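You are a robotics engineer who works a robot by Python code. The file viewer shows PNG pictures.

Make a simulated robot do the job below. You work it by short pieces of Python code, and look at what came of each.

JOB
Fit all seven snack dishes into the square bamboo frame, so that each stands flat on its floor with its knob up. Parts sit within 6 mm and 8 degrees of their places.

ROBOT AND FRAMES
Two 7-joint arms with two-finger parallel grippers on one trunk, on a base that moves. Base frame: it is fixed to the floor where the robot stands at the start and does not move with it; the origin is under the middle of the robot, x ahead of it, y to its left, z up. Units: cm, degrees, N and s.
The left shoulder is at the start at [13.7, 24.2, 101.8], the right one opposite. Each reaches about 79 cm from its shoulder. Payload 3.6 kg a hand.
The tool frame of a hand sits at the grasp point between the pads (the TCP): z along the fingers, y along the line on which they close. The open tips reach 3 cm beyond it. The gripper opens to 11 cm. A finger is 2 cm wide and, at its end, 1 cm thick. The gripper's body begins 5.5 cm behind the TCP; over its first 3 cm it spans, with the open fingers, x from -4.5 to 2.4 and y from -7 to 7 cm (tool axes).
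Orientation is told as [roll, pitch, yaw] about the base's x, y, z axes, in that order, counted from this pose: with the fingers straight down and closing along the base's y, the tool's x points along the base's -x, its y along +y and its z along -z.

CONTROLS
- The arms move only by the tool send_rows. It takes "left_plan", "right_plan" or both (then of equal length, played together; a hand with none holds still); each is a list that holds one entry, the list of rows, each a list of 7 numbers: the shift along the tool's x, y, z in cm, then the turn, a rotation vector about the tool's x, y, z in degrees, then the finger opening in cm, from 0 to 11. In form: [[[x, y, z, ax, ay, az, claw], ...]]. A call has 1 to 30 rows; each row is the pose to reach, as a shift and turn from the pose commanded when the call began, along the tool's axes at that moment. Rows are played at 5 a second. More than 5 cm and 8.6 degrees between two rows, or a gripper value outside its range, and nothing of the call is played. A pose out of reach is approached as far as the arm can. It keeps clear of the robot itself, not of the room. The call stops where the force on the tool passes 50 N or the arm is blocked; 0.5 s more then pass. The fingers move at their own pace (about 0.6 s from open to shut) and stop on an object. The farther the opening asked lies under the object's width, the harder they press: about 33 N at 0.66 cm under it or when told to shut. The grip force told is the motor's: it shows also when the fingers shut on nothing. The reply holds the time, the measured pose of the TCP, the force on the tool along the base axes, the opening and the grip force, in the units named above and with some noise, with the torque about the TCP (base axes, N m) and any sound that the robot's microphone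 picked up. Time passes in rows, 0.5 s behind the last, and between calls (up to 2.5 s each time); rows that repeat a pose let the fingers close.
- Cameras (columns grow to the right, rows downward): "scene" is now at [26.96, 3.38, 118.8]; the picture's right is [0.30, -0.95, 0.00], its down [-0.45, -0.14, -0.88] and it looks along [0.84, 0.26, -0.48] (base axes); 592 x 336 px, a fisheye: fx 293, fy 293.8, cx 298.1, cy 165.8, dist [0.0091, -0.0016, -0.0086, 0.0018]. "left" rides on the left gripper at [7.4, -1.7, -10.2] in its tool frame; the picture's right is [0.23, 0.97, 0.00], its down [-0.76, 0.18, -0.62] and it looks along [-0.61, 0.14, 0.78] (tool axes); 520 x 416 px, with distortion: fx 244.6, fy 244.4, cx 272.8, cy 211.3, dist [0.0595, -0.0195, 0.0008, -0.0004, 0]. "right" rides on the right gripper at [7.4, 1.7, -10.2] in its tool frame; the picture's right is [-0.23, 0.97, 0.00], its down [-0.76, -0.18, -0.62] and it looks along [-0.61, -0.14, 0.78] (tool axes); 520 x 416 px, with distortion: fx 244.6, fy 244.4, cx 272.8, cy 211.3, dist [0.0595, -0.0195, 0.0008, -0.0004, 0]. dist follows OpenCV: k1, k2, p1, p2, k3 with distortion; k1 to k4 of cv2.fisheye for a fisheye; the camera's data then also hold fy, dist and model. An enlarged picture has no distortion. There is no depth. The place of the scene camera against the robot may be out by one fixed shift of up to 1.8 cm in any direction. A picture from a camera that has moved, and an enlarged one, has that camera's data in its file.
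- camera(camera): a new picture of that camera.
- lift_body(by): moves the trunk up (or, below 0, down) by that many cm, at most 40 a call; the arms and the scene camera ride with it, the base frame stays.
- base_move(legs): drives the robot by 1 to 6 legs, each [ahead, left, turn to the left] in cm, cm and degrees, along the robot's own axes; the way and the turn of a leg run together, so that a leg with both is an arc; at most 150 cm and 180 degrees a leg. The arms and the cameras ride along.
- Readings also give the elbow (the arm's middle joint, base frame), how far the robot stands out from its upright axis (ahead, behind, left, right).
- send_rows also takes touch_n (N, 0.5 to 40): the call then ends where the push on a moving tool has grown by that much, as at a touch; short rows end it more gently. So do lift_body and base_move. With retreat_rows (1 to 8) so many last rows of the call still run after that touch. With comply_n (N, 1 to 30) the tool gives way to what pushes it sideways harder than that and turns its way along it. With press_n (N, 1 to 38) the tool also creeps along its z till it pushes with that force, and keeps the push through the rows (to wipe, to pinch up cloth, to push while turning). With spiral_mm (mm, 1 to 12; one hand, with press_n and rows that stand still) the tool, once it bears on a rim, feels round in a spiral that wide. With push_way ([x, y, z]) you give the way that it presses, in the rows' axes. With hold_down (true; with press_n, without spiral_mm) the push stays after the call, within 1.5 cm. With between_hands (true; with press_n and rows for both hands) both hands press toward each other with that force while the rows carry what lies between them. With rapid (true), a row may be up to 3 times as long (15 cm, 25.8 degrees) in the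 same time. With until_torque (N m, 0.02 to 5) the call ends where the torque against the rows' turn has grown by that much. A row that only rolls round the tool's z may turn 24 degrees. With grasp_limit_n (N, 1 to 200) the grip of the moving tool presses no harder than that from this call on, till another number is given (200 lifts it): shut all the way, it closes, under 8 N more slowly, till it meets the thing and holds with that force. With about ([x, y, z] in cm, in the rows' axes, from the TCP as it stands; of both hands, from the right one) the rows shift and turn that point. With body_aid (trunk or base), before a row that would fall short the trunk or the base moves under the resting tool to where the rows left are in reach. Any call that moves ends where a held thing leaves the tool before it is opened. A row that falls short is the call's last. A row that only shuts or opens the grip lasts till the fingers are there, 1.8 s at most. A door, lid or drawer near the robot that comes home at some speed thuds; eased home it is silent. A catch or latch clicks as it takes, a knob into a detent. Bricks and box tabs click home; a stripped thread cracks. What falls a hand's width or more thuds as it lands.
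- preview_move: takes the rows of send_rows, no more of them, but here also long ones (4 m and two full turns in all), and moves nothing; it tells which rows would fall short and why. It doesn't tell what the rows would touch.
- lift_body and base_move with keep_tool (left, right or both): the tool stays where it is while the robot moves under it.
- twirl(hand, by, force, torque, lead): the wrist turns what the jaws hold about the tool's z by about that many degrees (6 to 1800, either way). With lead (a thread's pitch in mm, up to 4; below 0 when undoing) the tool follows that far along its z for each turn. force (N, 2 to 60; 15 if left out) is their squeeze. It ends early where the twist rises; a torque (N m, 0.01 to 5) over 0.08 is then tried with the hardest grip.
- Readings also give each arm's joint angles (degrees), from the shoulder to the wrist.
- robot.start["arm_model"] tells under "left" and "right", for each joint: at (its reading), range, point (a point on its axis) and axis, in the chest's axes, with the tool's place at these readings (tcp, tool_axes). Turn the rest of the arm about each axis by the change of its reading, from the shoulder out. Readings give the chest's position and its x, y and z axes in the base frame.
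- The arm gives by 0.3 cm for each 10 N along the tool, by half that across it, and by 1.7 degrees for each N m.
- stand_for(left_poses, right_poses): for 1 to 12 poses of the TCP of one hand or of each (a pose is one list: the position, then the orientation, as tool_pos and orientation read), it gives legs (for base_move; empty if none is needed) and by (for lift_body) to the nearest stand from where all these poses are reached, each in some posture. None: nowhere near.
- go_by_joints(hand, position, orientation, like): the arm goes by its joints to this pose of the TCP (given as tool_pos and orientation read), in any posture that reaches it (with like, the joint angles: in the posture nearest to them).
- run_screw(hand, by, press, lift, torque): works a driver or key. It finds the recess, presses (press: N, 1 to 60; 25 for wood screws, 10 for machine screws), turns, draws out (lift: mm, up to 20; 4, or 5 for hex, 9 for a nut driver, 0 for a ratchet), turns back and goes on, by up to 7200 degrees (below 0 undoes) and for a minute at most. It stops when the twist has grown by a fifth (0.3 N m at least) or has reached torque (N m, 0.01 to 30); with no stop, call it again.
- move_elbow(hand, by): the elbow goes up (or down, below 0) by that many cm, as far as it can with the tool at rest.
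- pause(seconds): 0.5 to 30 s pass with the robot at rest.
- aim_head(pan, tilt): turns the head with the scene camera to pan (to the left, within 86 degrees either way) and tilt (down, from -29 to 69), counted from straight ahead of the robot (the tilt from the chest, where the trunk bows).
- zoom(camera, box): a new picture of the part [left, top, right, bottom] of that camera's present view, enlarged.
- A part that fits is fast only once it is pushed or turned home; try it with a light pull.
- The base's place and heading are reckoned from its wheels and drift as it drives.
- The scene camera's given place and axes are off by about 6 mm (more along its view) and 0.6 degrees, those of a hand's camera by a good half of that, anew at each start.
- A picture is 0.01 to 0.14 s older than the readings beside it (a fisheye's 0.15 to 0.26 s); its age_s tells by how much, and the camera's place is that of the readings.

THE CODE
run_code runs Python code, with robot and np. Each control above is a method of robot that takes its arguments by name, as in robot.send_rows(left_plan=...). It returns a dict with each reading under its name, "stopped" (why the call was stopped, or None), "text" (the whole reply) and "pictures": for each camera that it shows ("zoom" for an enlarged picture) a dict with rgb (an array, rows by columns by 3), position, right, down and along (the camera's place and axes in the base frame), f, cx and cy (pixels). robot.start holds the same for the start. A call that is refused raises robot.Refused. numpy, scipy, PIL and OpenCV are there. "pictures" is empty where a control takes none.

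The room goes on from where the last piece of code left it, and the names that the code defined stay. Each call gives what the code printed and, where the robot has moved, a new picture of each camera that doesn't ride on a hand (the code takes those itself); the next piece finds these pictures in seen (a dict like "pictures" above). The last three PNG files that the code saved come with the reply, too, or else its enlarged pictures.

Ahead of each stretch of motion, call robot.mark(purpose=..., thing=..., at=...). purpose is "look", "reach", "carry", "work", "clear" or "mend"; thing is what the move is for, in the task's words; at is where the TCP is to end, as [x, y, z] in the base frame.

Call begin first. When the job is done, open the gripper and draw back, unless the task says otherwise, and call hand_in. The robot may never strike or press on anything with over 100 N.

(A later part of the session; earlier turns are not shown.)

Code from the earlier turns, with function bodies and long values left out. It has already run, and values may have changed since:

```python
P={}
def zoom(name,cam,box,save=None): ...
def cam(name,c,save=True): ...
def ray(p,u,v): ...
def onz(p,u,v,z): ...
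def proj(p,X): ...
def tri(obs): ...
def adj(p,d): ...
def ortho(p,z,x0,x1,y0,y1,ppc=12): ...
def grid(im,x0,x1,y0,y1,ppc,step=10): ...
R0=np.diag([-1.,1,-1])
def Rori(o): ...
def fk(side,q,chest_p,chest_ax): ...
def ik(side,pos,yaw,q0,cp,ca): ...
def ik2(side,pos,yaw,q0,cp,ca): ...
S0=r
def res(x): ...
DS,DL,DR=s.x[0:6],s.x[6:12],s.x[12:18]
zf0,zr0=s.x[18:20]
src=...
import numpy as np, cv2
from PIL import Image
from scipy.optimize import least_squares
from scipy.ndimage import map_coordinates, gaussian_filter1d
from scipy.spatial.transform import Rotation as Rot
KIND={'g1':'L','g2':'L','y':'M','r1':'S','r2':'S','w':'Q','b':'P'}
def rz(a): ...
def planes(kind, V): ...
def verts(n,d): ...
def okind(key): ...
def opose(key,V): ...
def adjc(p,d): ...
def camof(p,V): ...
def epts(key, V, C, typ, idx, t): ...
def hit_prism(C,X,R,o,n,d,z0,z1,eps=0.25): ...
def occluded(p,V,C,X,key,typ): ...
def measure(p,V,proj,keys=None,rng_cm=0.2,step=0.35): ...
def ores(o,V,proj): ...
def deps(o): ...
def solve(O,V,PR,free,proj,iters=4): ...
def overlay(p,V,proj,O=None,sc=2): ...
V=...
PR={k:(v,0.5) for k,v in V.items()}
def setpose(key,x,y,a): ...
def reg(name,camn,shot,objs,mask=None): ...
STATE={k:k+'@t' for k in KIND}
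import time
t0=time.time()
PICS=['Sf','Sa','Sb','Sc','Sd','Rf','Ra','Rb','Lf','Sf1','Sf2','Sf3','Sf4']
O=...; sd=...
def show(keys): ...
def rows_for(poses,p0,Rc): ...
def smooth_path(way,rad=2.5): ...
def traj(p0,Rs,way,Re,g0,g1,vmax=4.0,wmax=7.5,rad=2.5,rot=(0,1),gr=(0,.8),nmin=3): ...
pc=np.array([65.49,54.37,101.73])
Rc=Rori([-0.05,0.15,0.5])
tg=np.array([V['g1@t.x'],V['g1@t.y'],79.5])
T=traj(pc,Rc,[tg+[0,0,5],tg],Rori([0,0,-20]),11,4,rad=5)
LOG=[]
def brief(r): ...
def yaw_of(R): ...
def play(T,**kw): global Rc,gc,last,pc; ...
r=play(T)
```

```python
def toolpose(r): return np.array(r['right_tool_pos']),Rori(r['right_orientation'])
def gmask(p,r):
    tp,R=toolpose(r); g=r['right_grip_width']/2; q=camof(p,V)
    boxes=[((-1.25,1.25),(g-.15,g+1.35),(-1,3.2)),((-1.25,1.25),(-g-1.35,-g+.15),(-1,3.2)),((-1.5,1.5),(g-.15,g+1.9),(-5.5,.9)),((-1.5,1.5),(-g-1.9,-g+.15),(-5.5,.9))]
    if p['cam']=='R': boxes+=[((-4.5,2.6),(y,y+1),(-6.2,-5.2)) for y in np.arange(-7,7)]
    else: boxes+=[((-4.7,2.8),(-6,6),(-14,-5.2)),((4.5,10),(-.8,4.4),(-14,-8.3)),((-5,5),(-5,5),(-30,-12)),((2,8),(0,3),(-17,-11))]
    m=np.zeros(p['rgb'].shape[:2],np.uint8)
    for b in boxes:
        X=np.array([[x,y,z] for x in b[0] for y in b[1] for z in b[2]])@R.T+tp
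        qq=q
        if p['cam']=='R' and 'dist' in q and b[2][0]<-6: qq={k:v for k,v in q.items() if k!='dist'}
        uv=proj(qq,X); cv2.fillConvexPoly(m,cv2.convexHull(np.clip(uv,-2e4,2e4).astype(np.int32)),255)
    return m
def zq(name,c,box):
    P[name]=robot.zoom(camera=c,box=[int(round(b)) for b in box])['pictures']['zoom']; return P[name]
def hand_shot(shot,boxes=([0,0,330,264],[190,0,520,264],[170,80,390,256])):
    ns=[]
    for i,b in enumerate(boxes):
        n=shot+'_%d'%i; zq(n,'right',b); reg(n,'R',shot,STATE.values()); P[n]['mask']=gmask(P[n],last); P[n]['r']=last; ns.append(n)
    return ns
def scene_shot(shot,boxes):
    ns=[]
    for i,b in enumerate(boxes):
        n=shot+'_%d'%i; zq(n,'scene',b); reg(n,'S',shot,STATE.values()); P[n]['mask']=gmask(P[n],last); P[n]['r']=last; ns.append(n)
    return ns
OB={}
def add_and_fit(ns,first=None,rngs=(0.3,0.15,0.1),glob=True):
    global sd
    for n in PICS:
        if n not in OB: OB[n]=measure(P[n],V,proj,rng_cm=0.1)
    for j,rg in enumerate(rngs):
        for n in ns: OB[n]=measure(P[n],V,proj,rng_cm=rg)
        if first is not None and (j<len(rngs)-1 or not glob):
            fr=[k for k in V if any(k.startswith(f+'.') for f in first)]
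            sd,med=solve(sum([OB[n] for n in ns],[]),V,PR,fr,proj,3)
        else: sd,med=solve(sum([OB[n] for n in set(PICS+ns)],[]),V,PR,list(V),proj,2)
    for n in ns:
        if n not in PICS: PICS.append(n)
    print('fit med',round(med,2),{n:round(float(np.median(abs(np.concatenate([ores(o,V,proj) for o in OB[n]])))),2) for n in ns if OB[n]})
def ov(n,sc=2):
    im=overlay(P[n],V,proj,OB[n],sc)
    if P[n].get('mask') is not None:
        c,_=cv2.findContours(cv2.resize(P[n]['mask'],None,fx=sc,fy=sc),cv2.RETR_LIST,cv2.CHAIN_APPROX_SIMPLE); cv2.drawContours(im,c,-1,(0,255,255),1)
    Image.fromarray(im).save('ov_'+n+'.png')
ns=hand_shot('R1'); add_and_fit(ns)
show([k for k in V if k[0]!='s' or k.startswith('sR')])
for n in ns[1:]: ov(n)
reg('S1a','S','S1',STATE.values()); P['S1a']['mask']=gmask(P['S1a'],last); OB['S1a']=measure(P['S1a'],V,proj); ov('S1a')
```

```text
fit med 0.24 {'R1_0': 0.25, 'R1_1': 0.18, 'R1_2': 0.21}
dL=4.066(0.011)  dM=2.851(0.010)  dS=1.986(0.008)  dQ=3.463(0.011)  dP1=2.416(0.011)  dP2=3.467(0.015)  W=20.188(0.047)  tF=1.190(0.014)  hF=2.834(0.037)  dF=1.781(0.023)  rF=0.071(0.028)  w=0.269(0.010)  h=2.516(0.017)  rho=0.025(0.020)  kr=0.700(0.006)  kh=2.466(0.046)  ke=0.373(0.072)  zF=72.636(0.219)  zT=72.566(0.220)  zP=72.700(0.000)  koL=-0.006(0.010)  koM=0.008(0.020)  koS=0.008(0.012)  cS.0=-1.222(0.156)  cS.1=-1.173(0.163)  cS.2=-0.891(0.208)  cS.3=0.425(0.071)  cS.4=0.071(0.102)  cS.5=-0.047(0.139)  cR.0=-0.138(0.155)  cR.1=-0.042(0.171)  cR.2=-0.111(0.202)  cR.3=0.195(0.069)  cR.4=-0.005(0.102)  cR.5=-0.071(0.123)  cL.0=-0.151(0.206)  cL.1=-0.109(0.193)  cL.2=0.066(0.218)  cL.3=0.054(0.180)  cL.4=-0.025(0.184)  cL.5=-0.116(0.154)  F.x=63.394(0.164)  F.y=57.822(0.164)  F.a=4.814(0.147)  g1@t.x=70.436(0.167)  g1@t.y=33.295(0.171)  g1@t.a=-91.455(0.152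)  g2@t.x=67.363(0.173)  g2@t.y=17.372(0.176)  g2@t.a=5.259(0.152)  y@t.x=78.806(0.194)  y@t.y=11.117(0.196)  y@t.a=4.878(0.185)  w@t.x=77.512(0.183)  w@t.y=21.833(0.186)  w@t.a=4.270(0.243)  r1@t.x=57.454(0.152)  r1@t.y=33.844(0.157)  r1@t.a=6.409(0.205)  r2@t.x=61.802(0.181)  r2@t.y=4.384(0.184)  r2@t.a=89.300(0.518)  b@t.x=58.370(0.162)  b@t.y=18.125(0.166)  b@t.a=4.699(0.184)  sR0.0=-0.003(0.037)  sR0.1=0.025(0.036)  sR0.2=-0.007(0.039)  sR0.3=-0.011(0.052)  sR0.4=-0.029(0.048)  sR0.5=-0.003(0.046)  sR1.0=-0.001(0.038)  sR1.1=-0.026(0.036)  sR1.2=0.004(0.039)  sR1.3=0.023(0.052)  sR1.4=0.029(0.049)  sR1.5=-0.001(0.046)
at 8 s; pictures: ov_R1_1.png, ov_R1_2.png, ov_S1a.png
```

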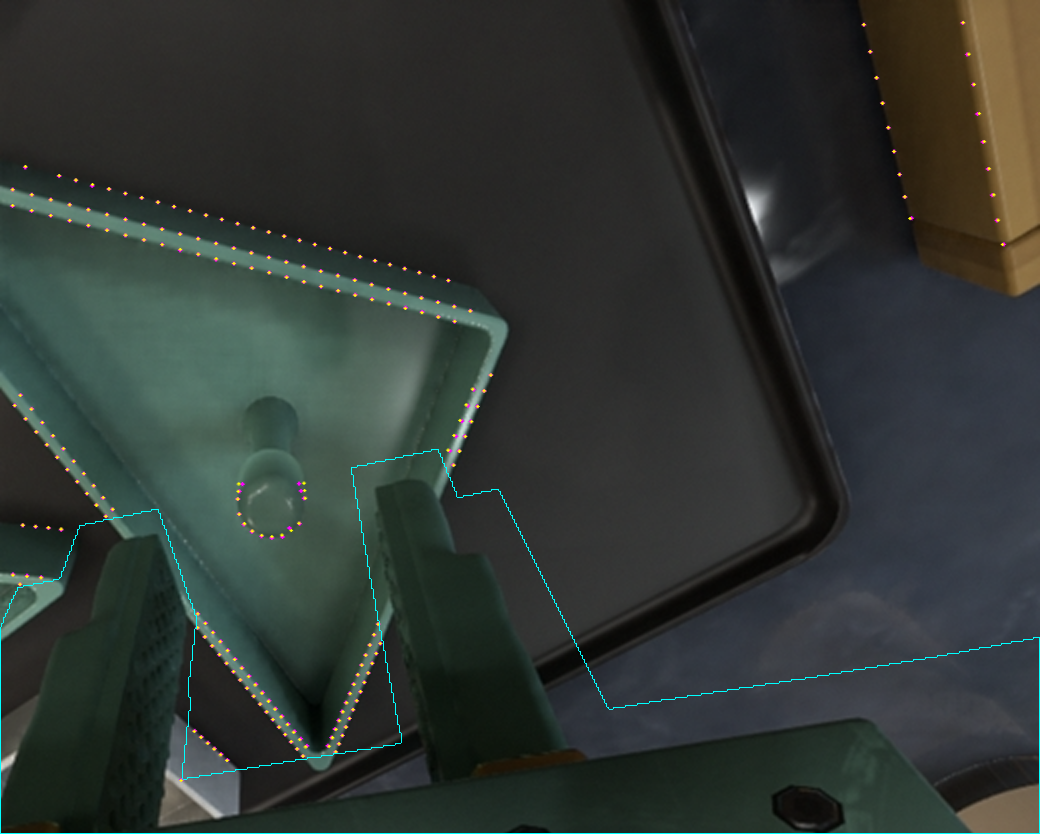

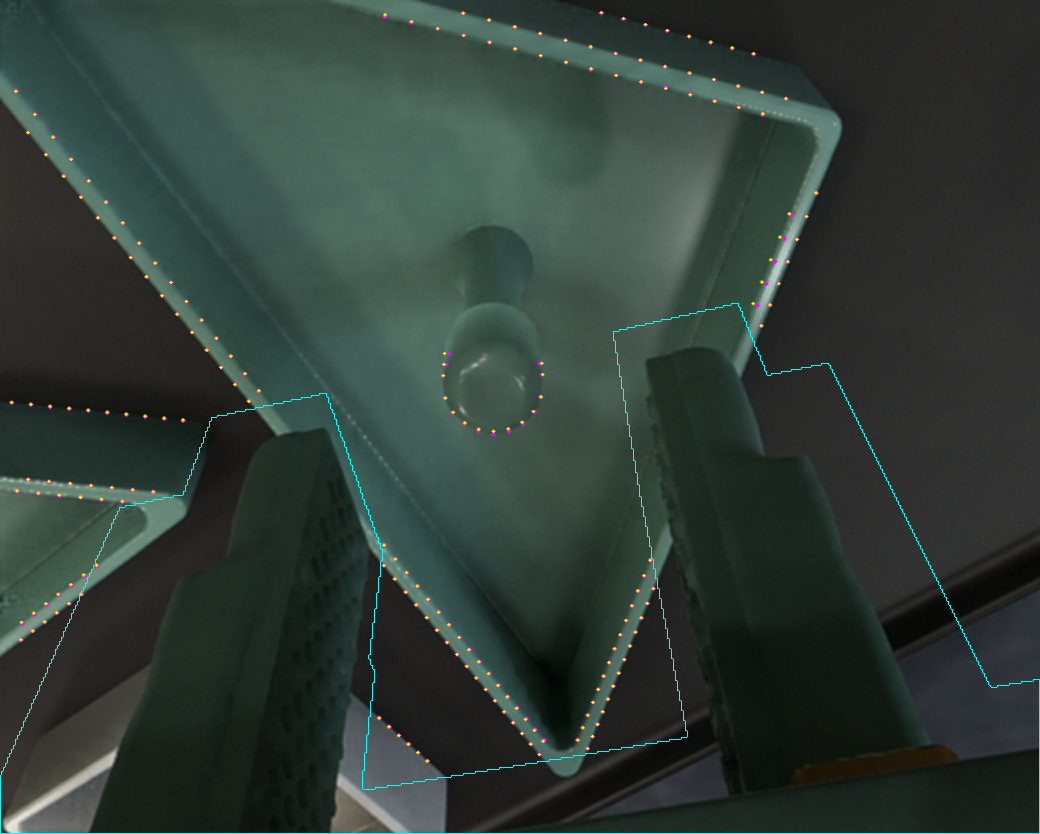

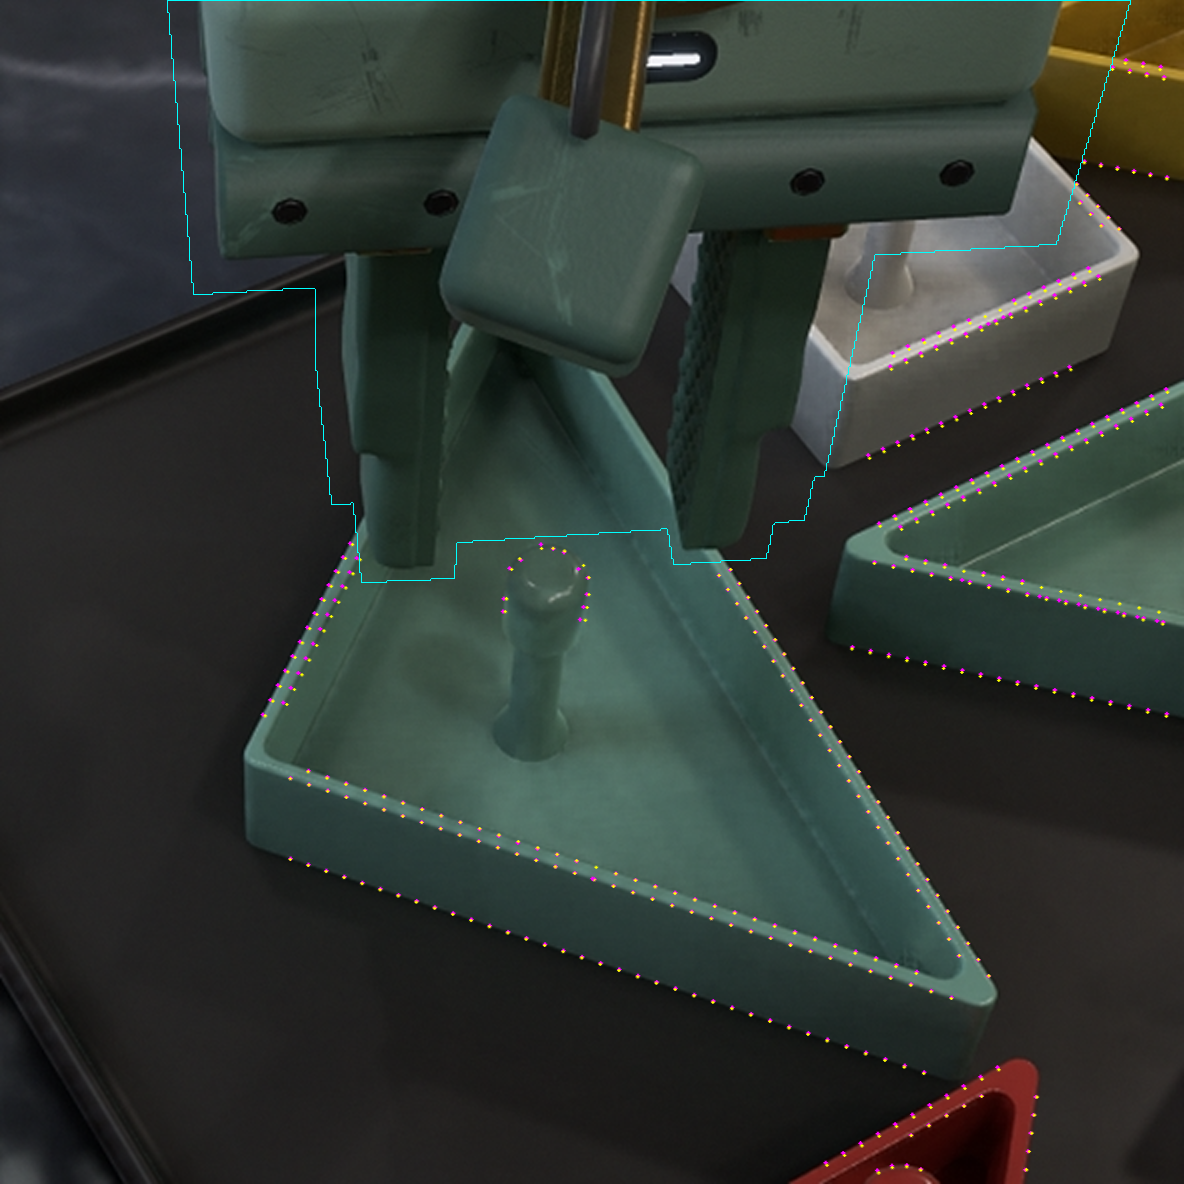

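```python
def camA(p):
    A=np.stack([p['right'],p['down'],p['along']],1);U,_,Vt=np.linalg.svd(A);return U@Vt
MS=[(P['r0'],robot.start),(P['R0'],S0),(P['R1'],last)]
def mount():
    global Mt,MR
    a=[];b=[]
    for p,r in MS:
        tp,R=toolpose(r); a.append(R.T@(p['position']-tp)); b.append(R.T@camA(p))
    Mt=np.mean(a,0); MR=Rot.from_matrix(b).mean().as_matrix(); return np.array(a)
print(mount().round(2),Mt,MR.T.round(3))
def tool_from(p):
    R=camA(p)@MR.T; return p['position']-R@Mt,R
tp,R=tool_from(P['R1']); print(tp,yaw_of(R))
for n,uvs in (('R1_2',[(646,359),(325,429)]),('S1a',[(435,567),(685,548)])):
    q=camof(P[n],V)
    for u,v in uvs:
        X=onz(q,u/2-.25,v/2-.25,tp[2]-3); print(n,(R.T@(X-tp)).round(2))
print('knob in tool',(R.T@(opose('g1@t',V)[1]-tp)).round(2))
```

```text
[[  7.45   1.7  -10.01]
 [  7.45   1.81  -9.96]
 [  7.53   1.78 -10.06]] [  7.47594978   1.76567998 -10.01375479] [[-0.226  0.974  0.001]
 [-0.761 -0.176 -0.624]
 [-0.608 -0.142  0.781]]
[70.64506971 33.19369386 79.47391078] [  0.0728719   -0.1522672  -19.93836664]
R1_2 [1.04 2.1  3.  ]
R1_2 [ 1.   -1.97  2.99]
S1a [1.19 2.15 3.  ]
S1a [ 1.11 -2.    2.99]
knob in tool [0.25 0.01 6.91]
at 8 s; pictures: none, as the robot has not moved
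```

```python
GOFF=np.array([0.03,0.065,3.4])
def grasp(k,shot):
    tp,R=tool_from(P[shot+'_0']); kn=opose(STATE[k],V)[1]
    d=kn-(tp+R@GOFF); print('shift',d.round(2))
    T=traj(pc,Rc,[pc+d],Rc,gc,2.6,vmax=1.6,gr=(0,1))
    T+=[(T[-1][0],T[-1][1],2.4),(T[-1][0],T[-1][1],0.0),(T[-1][0],T[-1][1],0.0)]
    return play(T)
robot.mark(purpose='reach',thing='large green triangle dish',at=[70.45,33.25,76.0])
grasp('g1','R1')
def newstate(k,key,R,o,tilt=True):
    a=np.degrees(np.arctan2(R[1,0]-R[0,1],R[0,0]+R[1,1])); setpose(key,o[0],o[1],a)
    if tilt:
        rv=np.degrees(Rot.from_matrix(R@rz(a).T).as_rotvec()); V[key+'.z']=o[2]; V[key+'.rx']=rv[0]; V[key+'.ry']=rv[1]
    STATE[k]=key
def in_tool(k,shot):
    tp,R=tool_from(P[shot+'_0']); Ro,o=opose(STATE[k],V); return R.T@Ro,R.T@(o-tp)
newstate('g1','g1@h0',*opose('g1@t',V))
ns=hand_shot('R2',([60,0,400,272],[170,80,390,256])); add_and_fit(ns,first=['g1@h0'])
show([k for k in V if k.startswith('g1')]+['zT']); print(in_tool('g1','R2')[1]); MS.append((P['R2_0'],last))
ov('R2_0')
```

```text
shift [-0.21  0.03 -3.51]
cmd [70.35 33.19 75.99] [  0.   0. -20.]
t 10.0 stopped: None pos [70.28, 33.24, 76.01] ori [0.0, -0.1, -20.0] F [0.8, -0.2, 0.6] M [-0.04, -0.03, -0.05] grip 1.3 32.7 q [117.9, 43.6, -113.8, 110.3, -114.7, 84.6, -118.5] chest [29.94, 53.13, 102.48]
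   >> right_mean force: [-0.02, 0.19, -0.11]
   >> right joints allow a turn about the tool's z of: [320.0, -50.0]
fit med 0.24 {'R2_0': 0.32, 'R2_1': 0.17}
g1@t.x=70.538(0.157)  g1@t.y=33.320(0.167)  g1@t.a=-91.437(0.150)  g1@h0.x=70.355(0.162)  g1@h0.y=33.151(0.169)  g1@h0.a=-91.566(0.340)  g1@h0.z=72.639(0.219)  g1@h0.rx=0.067(0.859)  g1@h0.ry=-0.068(0.703)  zT=72.549(0.217)
[-0.13893393 -0.06141308  3.41000388]
at 10 s; pictures: scene, ov_R2_0.png
```

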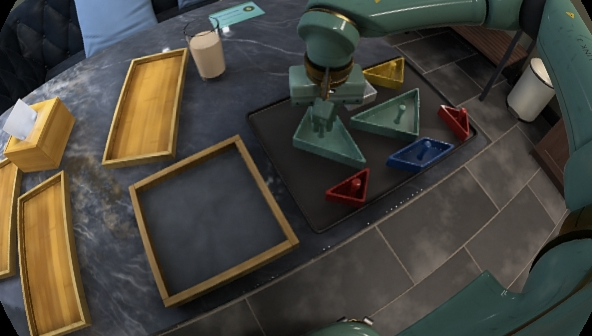

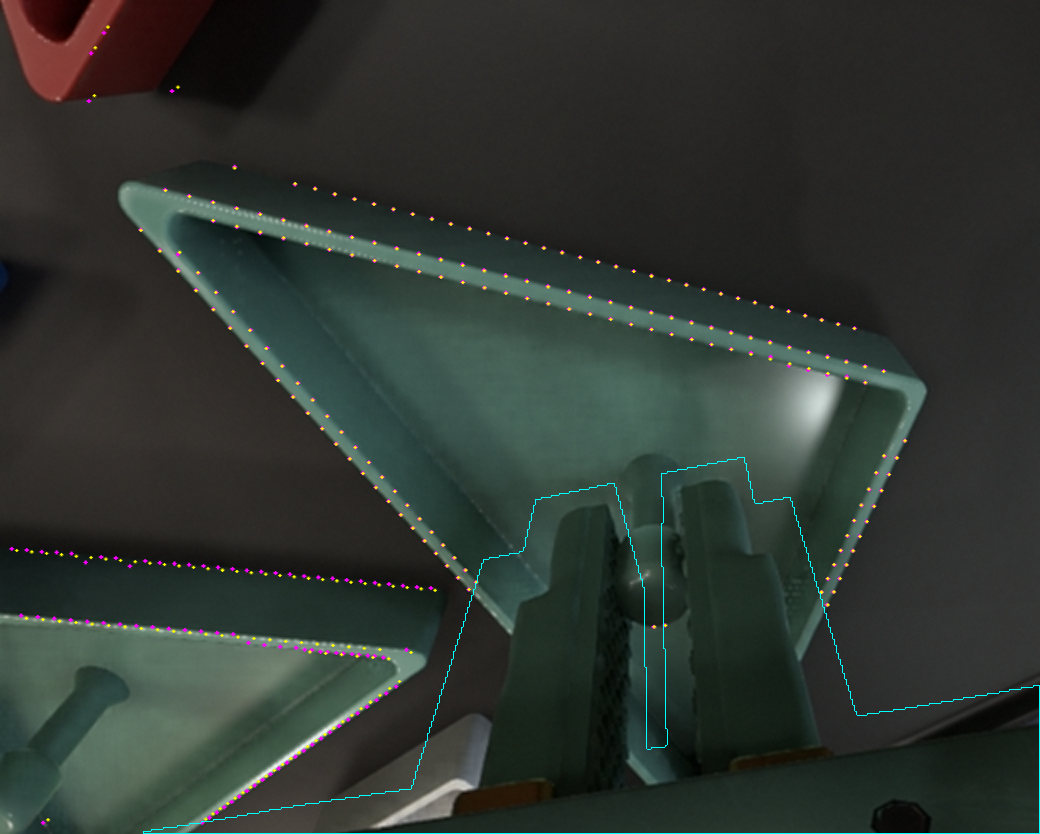

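```python
def samples(p,key,step=0.35):
    q=camof(p,V);C=q['position'];k=okind(key); n,d=planes(k,V); typ=[];idx=[];t=[]
    for ty in ([0,1,2,3] if k=='F' else [0,1,2]):
        if ty==2 and '@p' in key: continue
        v=verts(n,d-((V['tF'] if k=='F' else V['w']) if ty in(1,3) else 0))
        for i in range(len(d)):
            L=np.linalg.norm(v[(i+1)%len(d)]-v[i]); s=np.arange(0.9,L-0.9,step)/L
            typ+=[ty]*len(s); idx+=[i]*len(s); t+=list(s)
    typ=np.array(typ);X,T,vis,sil=epts(key,V,C,typ,np.array(idx),np.array(t))
    dep=(X-C)@q['along']; vis&=(dep>2)&~occluded(p,V,C,X,key,typ); uv=proj(q,X); H,W=p['rgb'].shape[:2]
    vis&=(uv[:,0]>8)&(uv[:,0]<W-9)&(uv[:,1]>8)&(uv[:,1]<H-9)
    if p.get('mask') is not None:
        ui=np.clip(uv,0,[W-1,H-1]).astype(int); vis&=p['mask'][ui[:,1],ui[:,0]]==0
    X=X[vis];T=T[vis]
    if not len(X): return X,X[:,:2]
    tv=proj(q,X+0.05*T)-uv[vis]; tv/=np.linalg.norm(tv,axis=1)[:,None]
    return X,np.c_[-tv[:,1],tv[:,0]]
def coarse(ns,keys,rng=0.45,angs=(0,)):
    g=np.arange(-rng,rng+.01,0.045); G=np.array([[a,b,0] for a in g for b in g]); sc=np.zeros((len(angs),len(G))); N=0
    for n in ns:
        p=P[n]; q=camof(p,V)
        if 'gx' not in p:
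            im=cv2.GaussianBlur(np.sqrt(p['rgb'].astype(np.float32)+8)*16,(0,0),1.0); p['gx']=cv2.Sobel(im,cv2.CV_32F,1,0)/8; p['gy']=cv2.Sobel(im,cv2.CV_32F,0,1)/8
        for key in keys:
            X,nv=samples(p,key); N+=len(X)
            if not len(X): continue
            o=opose(key,V)[1]
            for j,a in enumerate(angs):
                XX=((X-o)@rz(a).T+o)[None]+G[:,None]; uv=proj(q,XX.reshape(-1,3)).reshape(len(G),-1,2).astype(np.float32)
                e=cv2.remap(p['gx'],uv[...,0],uv[...,1],cv2.INTER_LINEAR)*nv[None,:,0:1]+cv2.remap(p['gy'],uv[...,0],uv[...,1],cv2.INTER_LINEAR)*nv[None,:,1:2]
                sc[j]+=np.sqrt(np.linalg.norm(e,axis=2)).sum(1)
    if N<8: return np.zeros(3),0,N
    j,i=np.unravel_index(np.argmax(sc),sc.shape); return G[i],angs[j],N
def shot_prior(shot,s=0.1):
    for i in range(6): PR['s%s.%d'%(shot,i)]=(0,s if i<3 else 0.12)
def fit_shot(ns,new=(),rng=0.45,glob=True):
    global sd
    shot=P[ns[0]]['shot']; static=[k for k in P[ns[0]]['objs'] if k not in new]
    if P[ns[0]]['cam']=='R': shot_prior(shot)
    for i in range(6): V['s%s.%d'%(shot,i)]=0.
    d,_,N=coarse(ns,static); dc=-camA(P[ns[0]]).T@d
    for i in range(3): V['s%s.%d'%(shot,i)]=dc[i]
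    fs=['s%s.%d'%(shot,i) for i in range(6)]
    if N>=8:
        solve(sum([measure(P[n],V,proj,static,0.12) for n in ns],[]),V,PR,fs,proj,3)
    msg='coarse cam %s n=%d'%((-d).round(2),N)
    for key in new:
        d,a,N=coarse(ns,[key],rng,np.arange(-3,3.1,.75)); V[key+'.x']+=d[0];V[key+'.y']+=d[1];V[key+'.a']+=a; msg+='; %s %s %.1f n=%d'%(key,d.round(2),a,N)
    print(msg)
    add_and_fit(ns,first=list(new)+['s'+shot],rngs=(0.12,0.1,0.08),glob=glob)
    e=camof(P[ns[0]],V)['position']-adjc(P[ns[0]],np.array([V['c%s.%d'%(P[ns[0]]['cam'],i)] for i in range(6)]))['position']
    print('shot offset',e.round(2),[round(V['s%s.%d'%(shot,i)],2) for i in range(3,6)])
shot_prior('R0');shot_prior('R1')
for n in ns: PICS.remove(n)
sd,_=solve(sum([OB[n] for n in PICS],[]),V,PR,list(V),proj,3)
fit_shot(ns,['g1@h0'])
show([k for k in V if k.startswith(('g1','cR','sR'))]+['zT','W']); ov('R2_0')
print(tool_from(P['R2_0'])[0])
```

```text
coarse cam [ 0.14  0.   -0.  ] n=185; g1@h0 [0.13 0.09 0.  ] 0.0 n=278
fit med 0.24 {'R2_0': 0.28, 'R2_1': 0.18}
shot offset [ 0.08 -0.01 -0.03] [np.float64(-0.03), np.float64(0.01), np.float64(-0.05)]
cR.0=-0.010(0.179)  cR.1=-0.019(0.185)  cR.2=-0.102(0.214)  cR.3=0.174(0.092)  cR.4=-0.036(0.123)  cR.5=-0.039(0.138)  g1@t.x=70.443(0.201)  g1@t.y=33.393(0.202)  g1@t.a=-91.520(0.163)  sR0.0=0.003(0.079)  sR0.1=0.035(0.073)  sR0.2=-0.037(0.089)  sR0.3=0.028(0.087)  sR0.4=-0.044(0.083)  sR0.5=0.020(0.078)  sR1.0=-0.037(0.068)  sR1.1=-0.080(0.064)  sR1.2=-0.049(0.070)  sR1.3=0.044(0.090)  sR1.4=0.028(0.085)  sR1.5=0.021(0.079)  g1@h0.x=70.462(0.205)  g1@h0.y=33.309(0.203)  g1@h0.a=-91.557(0.352)  g1@h0.z=72.606(0.233)  g1@h0.rx=0.083(0.863)  g1@h0.ry=-0.092(0.708)  sR2.0=0.033(0.071)  sR2.1=0.043(0.067)  sR2.2=0.070(0.075)  sR2.3=-0.033(0.107)  sR2.4=0.007(0.110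)  sR2.5=-0.050(0.097)  zT=72.571(0.231)  W=20.202(0.078)
[70.24954221 33.25689455 76.04955022]
at 10 s; pictures: ov_R2_0.png
```

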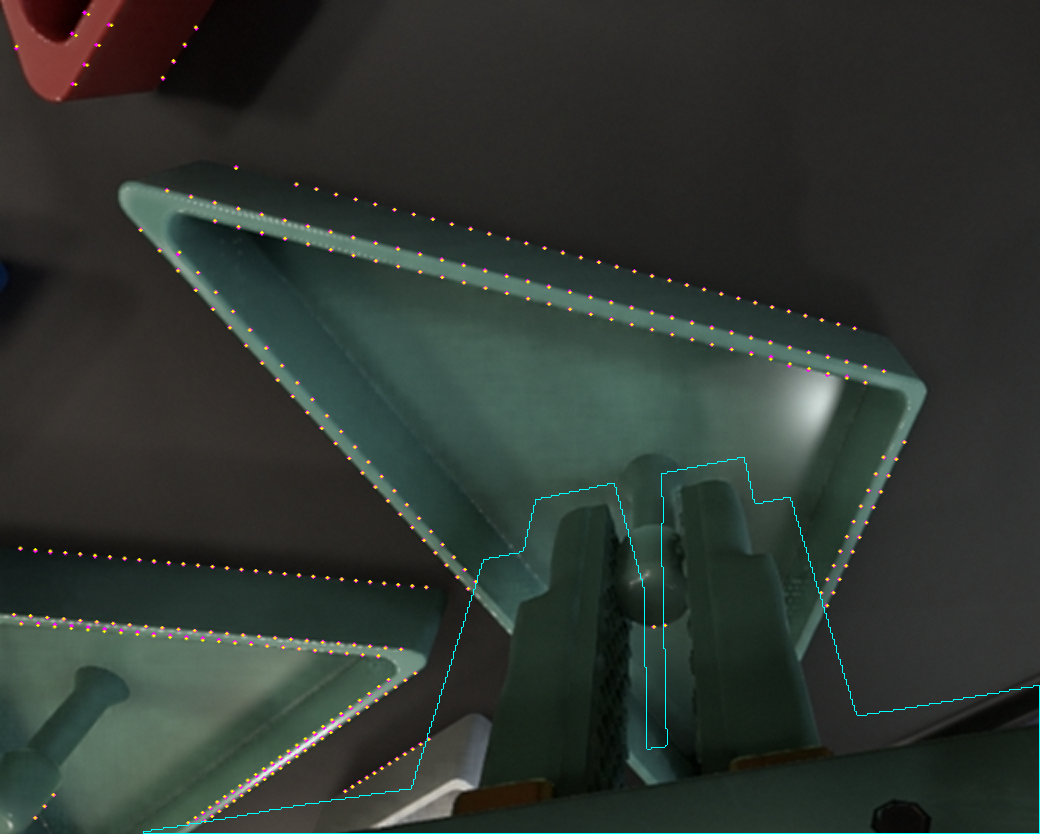

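```python
def tool_est(shot):
    p=P[shot+'_0']; return tool_from(adjc(p,np.array([V['s%s.%d'%(shot,i)] for i in range(6)])))
def in_tool(k,shot):
    tp,R=tool_est(shot); Ro,o=opose(STATE[k],V); return R.T@Ro,R.T@(o-tp)
print(tool_est('R1')[0],tool_est('R2')[0],in_tool('g1','R2')[1])
def nominal():
    S=(V['dL']-V['dS'])/0.103553; q=S/4; rL,rM,rS=.207107*S,.146447*S,.103553*S
    return {'g1':(0,-(2*q-rL),-90),'g2':(2*q-rL,0,0),'r2':(-q+rS,0,180),'r1':(q,2*q-rS,90),'w':(0,q,45),'b':(-1.5*q,-.5*q,0),'y':(-2*q+rM,2*q-rM,-45)}
RT=0.22
def poly(k,x,y,a):
    n,d=planes(KIND[k],V); R=rz(a)[:2,:2]; return verts(n,d-RT)@R.T+[x,y],n@R.T
def segd(Pt,v):
    a=v;b=np.roll(v,-1,0);ab=b-a
    t=np.clip(((Pt[:,None]-a)*ab).sum(2)/(ab*ab).sum(1),0,1); return np.linalg.norm(Pt[:,None]-(a+t[...,None]*ab),axis=2).min()
def gap(A,B):
    s=max(max((B[0]@n).min()-(A[0]@n).max() for n in A[1]),max((A[0]@n).min()-(B[0]@n).max() for n in B[1]))
    if s>0: s=min(segd(A[0],B[0]),segd(B[0],A[0]))
    return s-2*RT
def gaps(L):
    G={}; ps={k:poly(k,*v) for k,v in L.items()}; ks=list(L); h=V['W']/2-RT
    for i,k in enumerate(ks):
        v=ps[k][0]
        for nm,g in(('far',h-v[:,0].max()),('near',h+v[:,0].min()),('left',h-v[:,1].max()),('right',h+v[:,1].min())): G[(k,nm)]=g
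        for k2 in ks[:i]: G[(k,k2)]=gap(ps[k],ps[k2])
    return G
def toF(key,fk=None):
    fk=fk or STATE['F']; o=rz(-V[fk+'.a'])[:2,:2]@[V[key+'.x']-V[fk+'.x'],V[key+'.y']-V[fk+'.y']]; return (o[0],o[1],V[key+'.a']-V[fk+'.a'])
def fromF(x,y,a):
    fk=STATE['F']; o=rz(V[fk+'.a'])[:2,:2]@[x,y]; return (o[0]+V[fk+'.x'],o[1]+V[fk+'.y'],a+V[fk+'.a'])
def pg(G,k=None,lim=0.7): print('gaps mm:',', '.join('%s-%s %.1f'%(a,b,10*g) for (a,b),g in G.items() if g<lim and (k is None or k in(a,b))))
def placed(): return {k:toF(v) for k,v in STATE.items() if '@p' in v}
def layout(pr=True):
    N=nominal(); fixed=placed(); fr=[k for k in N if k not in fixed]
    def mk(x): return {**fixed,**{k:(N[k][0]+x[2*i],N[k][1]+x[2*i+1],N[k][2]) for i,k in enumerate(fr)}}
    def f(x):
        G=gaps(mk(x)); r=list(0.25*x)
        for (a,b),g in G.items():
            r.append(6*max(0,0.10-g))
            if {a,b}&{'w','b','y'}: r.append(max(0,0.26-g))
        return r
    x=least_squares(f,np.zeros(2*len(fr)),diff_step=None).x; L=mk(x)
    if pr: print({k:(np.array(L[k])-N[k]).round(2).tolist() for k in L}); pg(gaps(L))
    return L
L=layout()
im=np.full((560,560,3),40,np.uint8); c=lambda v:np.round(280-v[:,::-1]*25).astype(np.int32)
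h=V['W']/2; cv2.polylines(im,[c(np.array([[h,h],[h,-h],[-h,-h],[-h,h]]))],True,(220,160,60),1)
for k,v in L.items():
    n,d=planes(KIND[k],V); cv2.polylines(im,[c(verts(n,d)@rz(v[2])[:2,:2].T+v[:2])],True,(255,255,255),1); cv2.putText(im,k,tuple(c(np.array([v[:2]]))[0].tolist()),0,.6,(0,255,0))
Image.fromarray(im).save('lay.png')
```

```text
[70.54313657 33.22292729 79.45611159] [70.33746892 33.2404463  76.02597791] [-0.09566861  0.11062109  3.41953111]
{'g1': [0.12, -0.04, 0.0], 'g2': [0.04, -0.1, 0.0], 'r2': [0.14, -0.15, 0.0], 'r1': [0.13, 0.04, 0.0], 'w': [0.1, -0.02, 0.0], 'b': [0.09, -0.03, 0.0], 'y': [0.04, -0.04, 0.0]}
gaps mm: g1-far 4.7, g1-right 1.0, g2-far 1.0, g2-left 6.9, g2-right 4.9, g2-g1 1.0, r2-g1 1.0, r2-g2 3.6, r1-far 4.6, r1-left 1.0, r1-g2 2.3, w-left 2.8, w-g1 4.7, w-g2 2.1, w-r2 2.4, w-r1 2.5, b-near 2.4, b-right 5.4, b-g1 2.1, b-r2 2.4, b-w 6.3, y-near 1.8, y-left 1.8, y-w 2.0, y-b 2.1
at 10 s; pictures: lay.png
```

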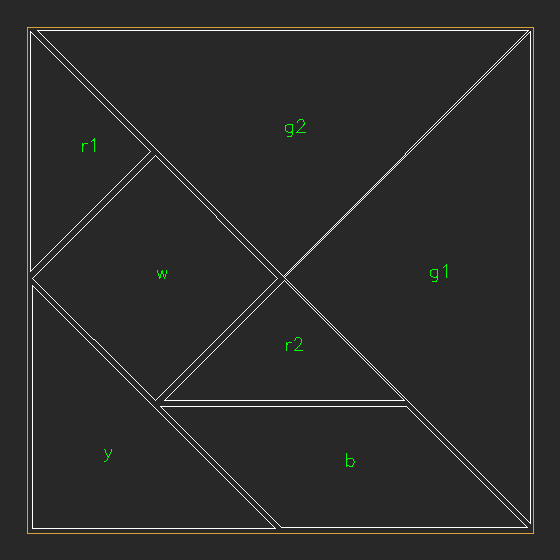

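```python
NAME={'g1':'large green triangle dish','g2':'second large green triangle dish','r1':'small red triangle dish','r2':'second small red triangle dish','w':'white square dish','b':'blue parallelogram dish','y':'yellow triangle dish'}
V['zP']=V['zF']-V['dF']+V['h']; PR['zP']=(V['zP'],3)
def cmd_for(k,x,y,a,z,level=0.0):
    # tool command that takes the held dish from its seen pose to the given one
    Ro,o=opose(STATE[k],V); da=(a-V[STATE[k]+'.a']+180)%360-180
    tl=Rot.from_rotvec(-level*np.radians([V[STATE[k]+'.rx'],V[STATE[k]+'.ry'],0])).as_matrix()
    D=rz(da)@tl; tp=TPe
    return pc+(np.array([x,y,z])+D@(tp-o)-tp), D@Rc
def carry(k,shot,off,ztravel,zbot,nshot,via=()):
    global TPe,HOLD
    TPe=tool_est(shot)[0]; HOLD=in_tool(k,shot)
    t=L[k]; x,y,a=fromF(t[0]+off[0],t[1]+off[1],t[2]); p1,R1=cmd_for(k,x,y,a,zbot+V['h'])
    way=[[pc[0],pc[1],ztravel],*via,[p1[0],p1[1],ztravel],p1]
    Lh=np.linalg.norm((p1-pc)[:2]); up=ztravel-pc[2]; dn=ztravel-p1[2]; tot=Lh+up+dn
    T=traj(pc,Rc,way,R1,0,0,vmax=3.2,wmax=7,rad=[min(3,up-2.8)]+[5]*len(via)+[min(2.0,dn)],rot=((up-1)/tot,1-dn/tot))
    pv=robot.preview_move(right_plan=[rows_for(T,pc,Rc)])['text']; print(len(T),pv)
    if 'every row is in reach' not in pv: return
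    robot.mark(purpose='carry',thing=NAME[k],at=[float(p1[0]),float(p1[1]),float(V['zP']+3.4)])
    if len(T)<30: T.append(T[-1])
    play(T)
    look_held(k,nshot)
def look_held(k,shot,scene=True):
    global TPe,HOLD
    key=k+'@h'+shot; newstate(k,key,Rc@HOLD[0],pc+Rc@HOLD[1])
    PR[key+'.z']=(V[key+'.z'],.3);PR[key+'.rx']=(V[key+'.rx'],1.5);PR[key+'.ry']=(V[key+'.ry'],1.5)
    ns=hand_shot(shot); fit_shot(ns,[key])
    if scene:
        u,v=proj(adjc(seen['scene'],np.array([V['cS.%d'%i] for i in range(6)])),opose(key,V)[1])[0]
        n2=scene_shot('S'+shot,[[120,128,306,314],[u-55,v-55,u+55,v+55]]); add_and_fit(n2,rngs=(0.12,0.08))
    TPe=tool_est(shot)[0]; H2=in_tool(k,shot)
    print('in tool',H2[1].round(2),'slip',(H2[1]-HOLD[1]).round(2),np.degrees(Rot.from_matrix(H2[0]@HOLD[0].T).as_rotvec()).round(2),'tool est',TPe.round(2)); HOLD=H2
    show([key+'.'+a for a in('z','rx','ry')]+['zF','zP','W'])
    cur=toF(key); print('in frame',np.round(cur,2),'target',np.round(L[k],2)); pg(gaps({**placed(),k:cur}),k)
def sheet(ns,name='sheet.png'):
    ims=[]
    for n in ns:
        im=overlay(P[n],V,proj,OB.get(n),2); ims.append(cv2.resize(im,(int(im.shape[1]*640/im.shape[0]),640),interpolation=cv2.INTER_AREA))
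    Image.fromarray(np.concatenate(ims,1)).save(name)
carry('g1','R2',(0,0.3),81.5,V['zF']+0.8,'R3')
sheet(['R3_0','R3_1']); sheet(['SR3_0','SR3_1'],'sheet2.png')
```

```text
12 every row is in reach
cmd [63.9  52.21 79.35] [  0.    0.  -13.7]
t 12.8 stopped: None pos [63.94, 52.35, 79.45] ori [0.4, -0.3, -13.8] F [0.0, -0.3, -1.1] M [0.01, 0.01, 0.04] grip 1.3 33.4 q [117.5, 14.5, -104.8, 109.3, -113.3, 89.6, -98.5] chest [29.94, 53.14, 102.48]
   >> right joints allow a turn about the tool's z of: [300.0, -70.0]
coarse cam [-0.27 -0.04 -0.  ] n=277; g1@hR3 [-0.18 -0.05  0.  ] -0.8 n=358
fit med 0.23 {'R3_0': 0.33, 'R3_1': 0.13, 'R3_2': 0.1}
shot offset [-0.05  0.01 -0.1 ] [np.float64(0.07), np.float64(0.06), np.float64(-0.02)]
fit med 0.23 {'SR3_0': 0.17, 'SR3_1': 0.25}
in tool [ 0.   -0.09  3.56] slip [ 0.1  -0.2   0.15] [-1.61 -0.53 -0.41] tool est [63.87 52.28 79.46]
g1@hR3.z=75.893(0.180)  g1@hR3.rx=1.872(0.448)  g1@hR3.ry=-1.403(0.341)  zF=72.741(0.182)  zP=73.379(0.000)  W=20.156(0.070)
in frame [-6.000e-02 -5.730e+00 -8.966e+01] target [  0.12  -5.93 -90.  ]
gaps mm: g1-far 6.0, g1-near 5.4, g1-right 2.2
at 13 s; pictures: scene, sheet.png, sheet2.png
```

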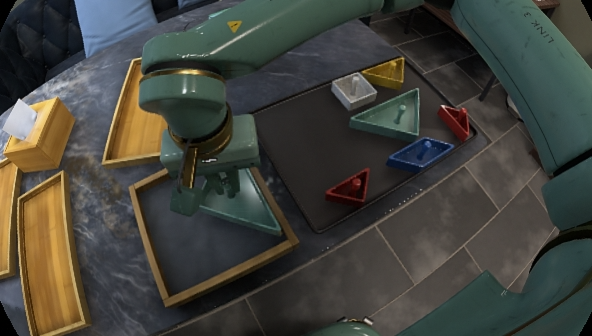

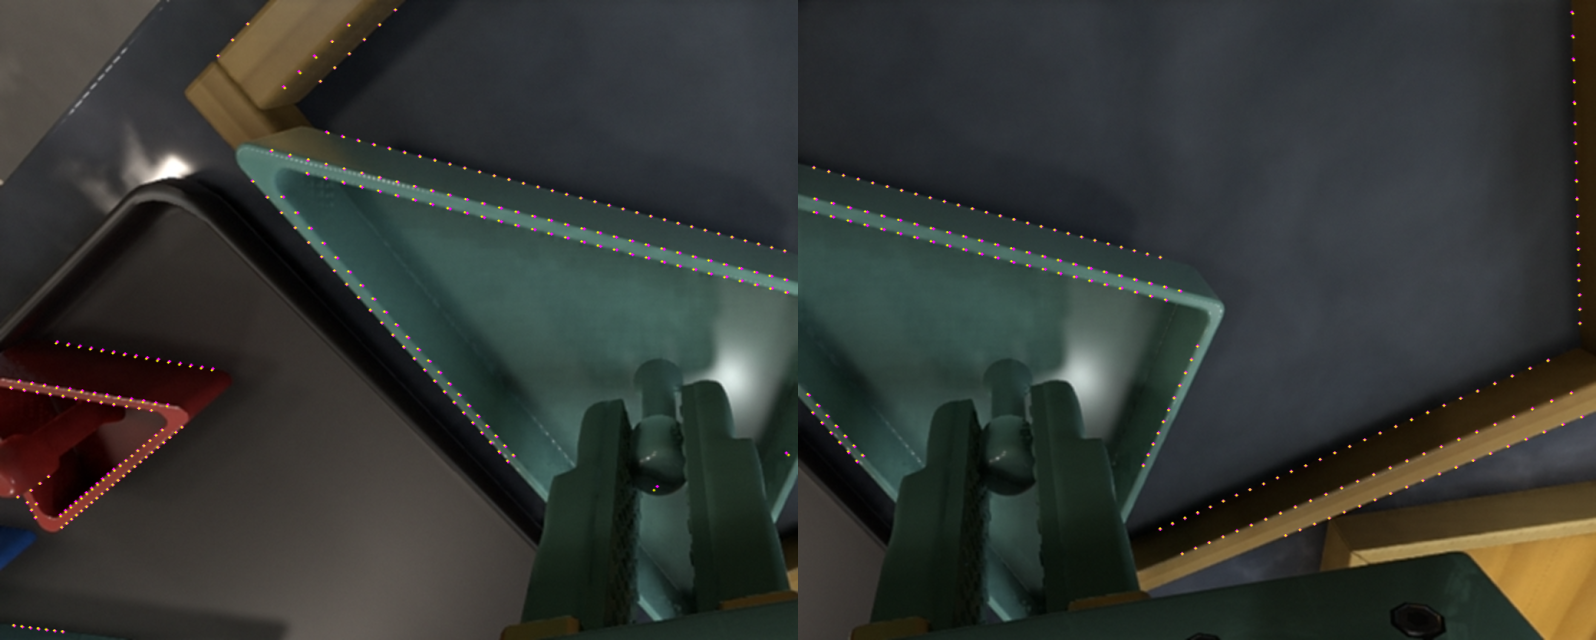

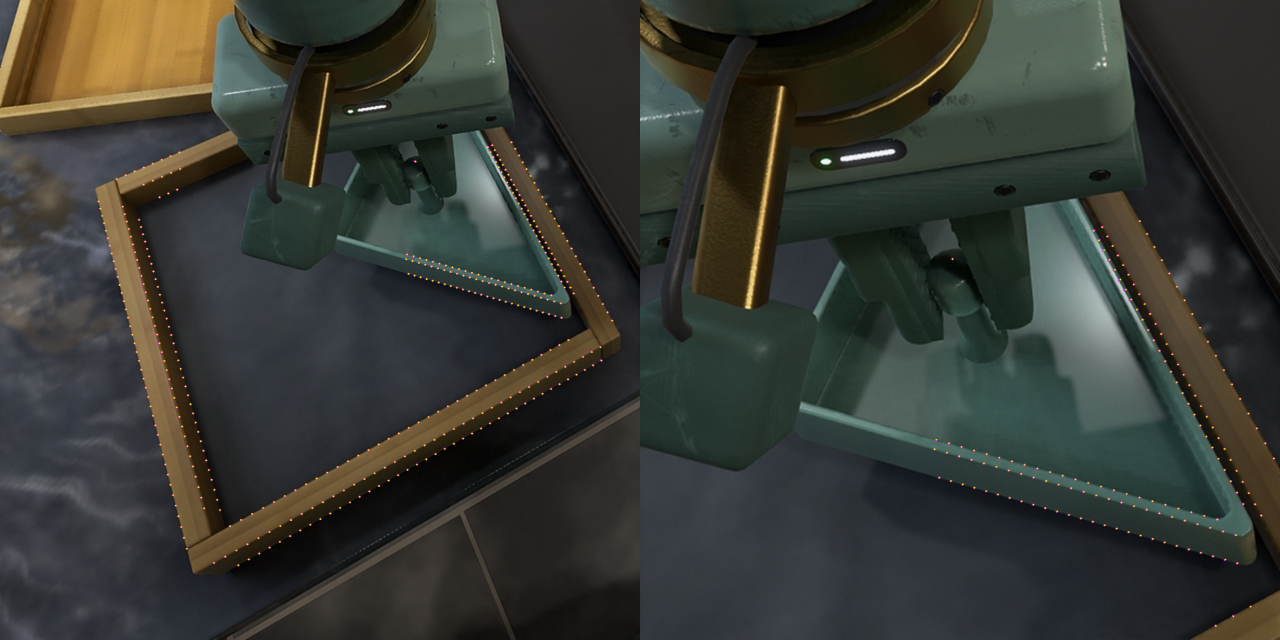

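```python
def drop(ns):
    global sd
    for n in ns:
        if n in PICS: PICS.remove(n)
    sd,_=solve(sum([OB[n] for n in PICS],[]),V,PR,list(V),proj,3)
def prep(p):
    if 'gx' not in p:
        im=cv2.GaussianBlur(np.sqrt(p['rgb'].astype(np.float32)+8)*16,(0,0),1.0); p['gx']=cv2.Sobel(im,cv2.CV_32F,1,0)/8; p['gy']=cv2.Sobel(im,cv2.CV_32F,0,1)/8
def coarse3(ns,keys,rng=0.4,rz_=0.3,angs=(0,),top=1):
    g=np.arange(-rng,rng+.01,0.05); gz=np.arange(-rz_,rz_+.01,0.05); G=np.array([[a,b,c] for a in g for b in g for c in gz]); sc=np.zeros((len(angs),len(G))); N=0
    for n in ns:
        p=P[n]; q=camof(p,V); prep(p)
        for key in keys:
            X,nv=samples(p,key,0.6); N+=len(X)
            if not len(X): continue
            o=opose(key,V)[1]
            for j,a in enumerate(angs):
                XX=((X-o)@rz(a).T+o)[None]+G[:,None]; uv=proj(q,XX.reshape(-1,3)).reshape(len(G),-1,2).astype(np.float32)
                e=cv2.remap(p['gx'],uv[...,0],uv[...,1],cv2.INTER_LINEAR)*nv[None,:,0:1]+cv2.remap(p['gy'],uv[...,0],uv[...,1],cv2.INTER_LINEAR)*nv[None,:,1:2]
                sc[j]+=np.sqrt(np.linalg.norm(e,axis=2)).sum(1)
    if N<8: return [(np.zeros(3),0,0,N)]
    sc/=N; out=[]
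    for t in range(top):
        j,i=np.unravel_index(np.argmax(sc),sc.shape); out.append((G[i].round(2),angs[j],round(sc[j,i],2),N)); sc[:,np.linalg.norm(G-G[i],axis=1)<.18]=0
    return out
drop(['R3_0','R3_1','R3_2','SR3_0','SR3_1'])
for i in range(6): V['sR3.%d'%i]=0.;V['sSR3.%d'%i]=0.
ns=['R3_0','R3_1','R3_2']
for keys in (['F'],['r1@t'],['F','r1@t','b@t','g2@t']): print(keys,coarse3(ns,keys,0.6,0.4,top=3))
print(tool_from(P['R3_0'])[0],yaw_of(tool_from(P['R3_0'])[1]))
zq('tmp','right',[60,0,400,272])
a=P['R2_0']['rgb'];b=P['tmp']['rgb']
Image.fromarray(cv2.resize(np.dstack([a[...,1],b[...,1],b[...,1]]),None,fx=2,fy=2)).save('d.png')
for n in ns: OB[n]=measure(P[n],V,proj,['F','r1@t'],0.1)
ov('R3_0');ov('R3_1')
```

```text
['F'] [(array([ 0.1 , -0.1 ,  0.15]), 0, np.float64(3.97), 107), (array([ 0.15, -0.35,  0.15]), 0, np.float64(3.84), 107), (array([ 0.4 ,  0.1 , -0.15]), 0, np.float64(3.78), 107)]
['r1@t'] [(array([0.05, 0.1 , 0.3 ]), 0, np.float64(4.92), 51), (array([0.05, 0.25, 0.4 ]), 0, np.float64(4.83), 51), (array([ 0.05, -0.05,  0.15]), 0, np.float64(4.83), 51)]
['F', 'r1@t', 'b@t', 'g2@t'] [(array([ 0.1 , -0.05,  0.15]), 0, np.float64(4.1), 163), (array([0.05, 0.1 , 0.25]), 0, np.float64(3.83), 163), (array([ 0.1 , -0.25,  0.15]), 0, np.float64(3.76), 163)]
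[63.93948141 52.27058576 79.5710331 ] [  0.27677375  -0.25369574 -14.0318455 ]
at 13 s; pictures: d.png, ov_R3_0.png, ov_R3_1.png
```

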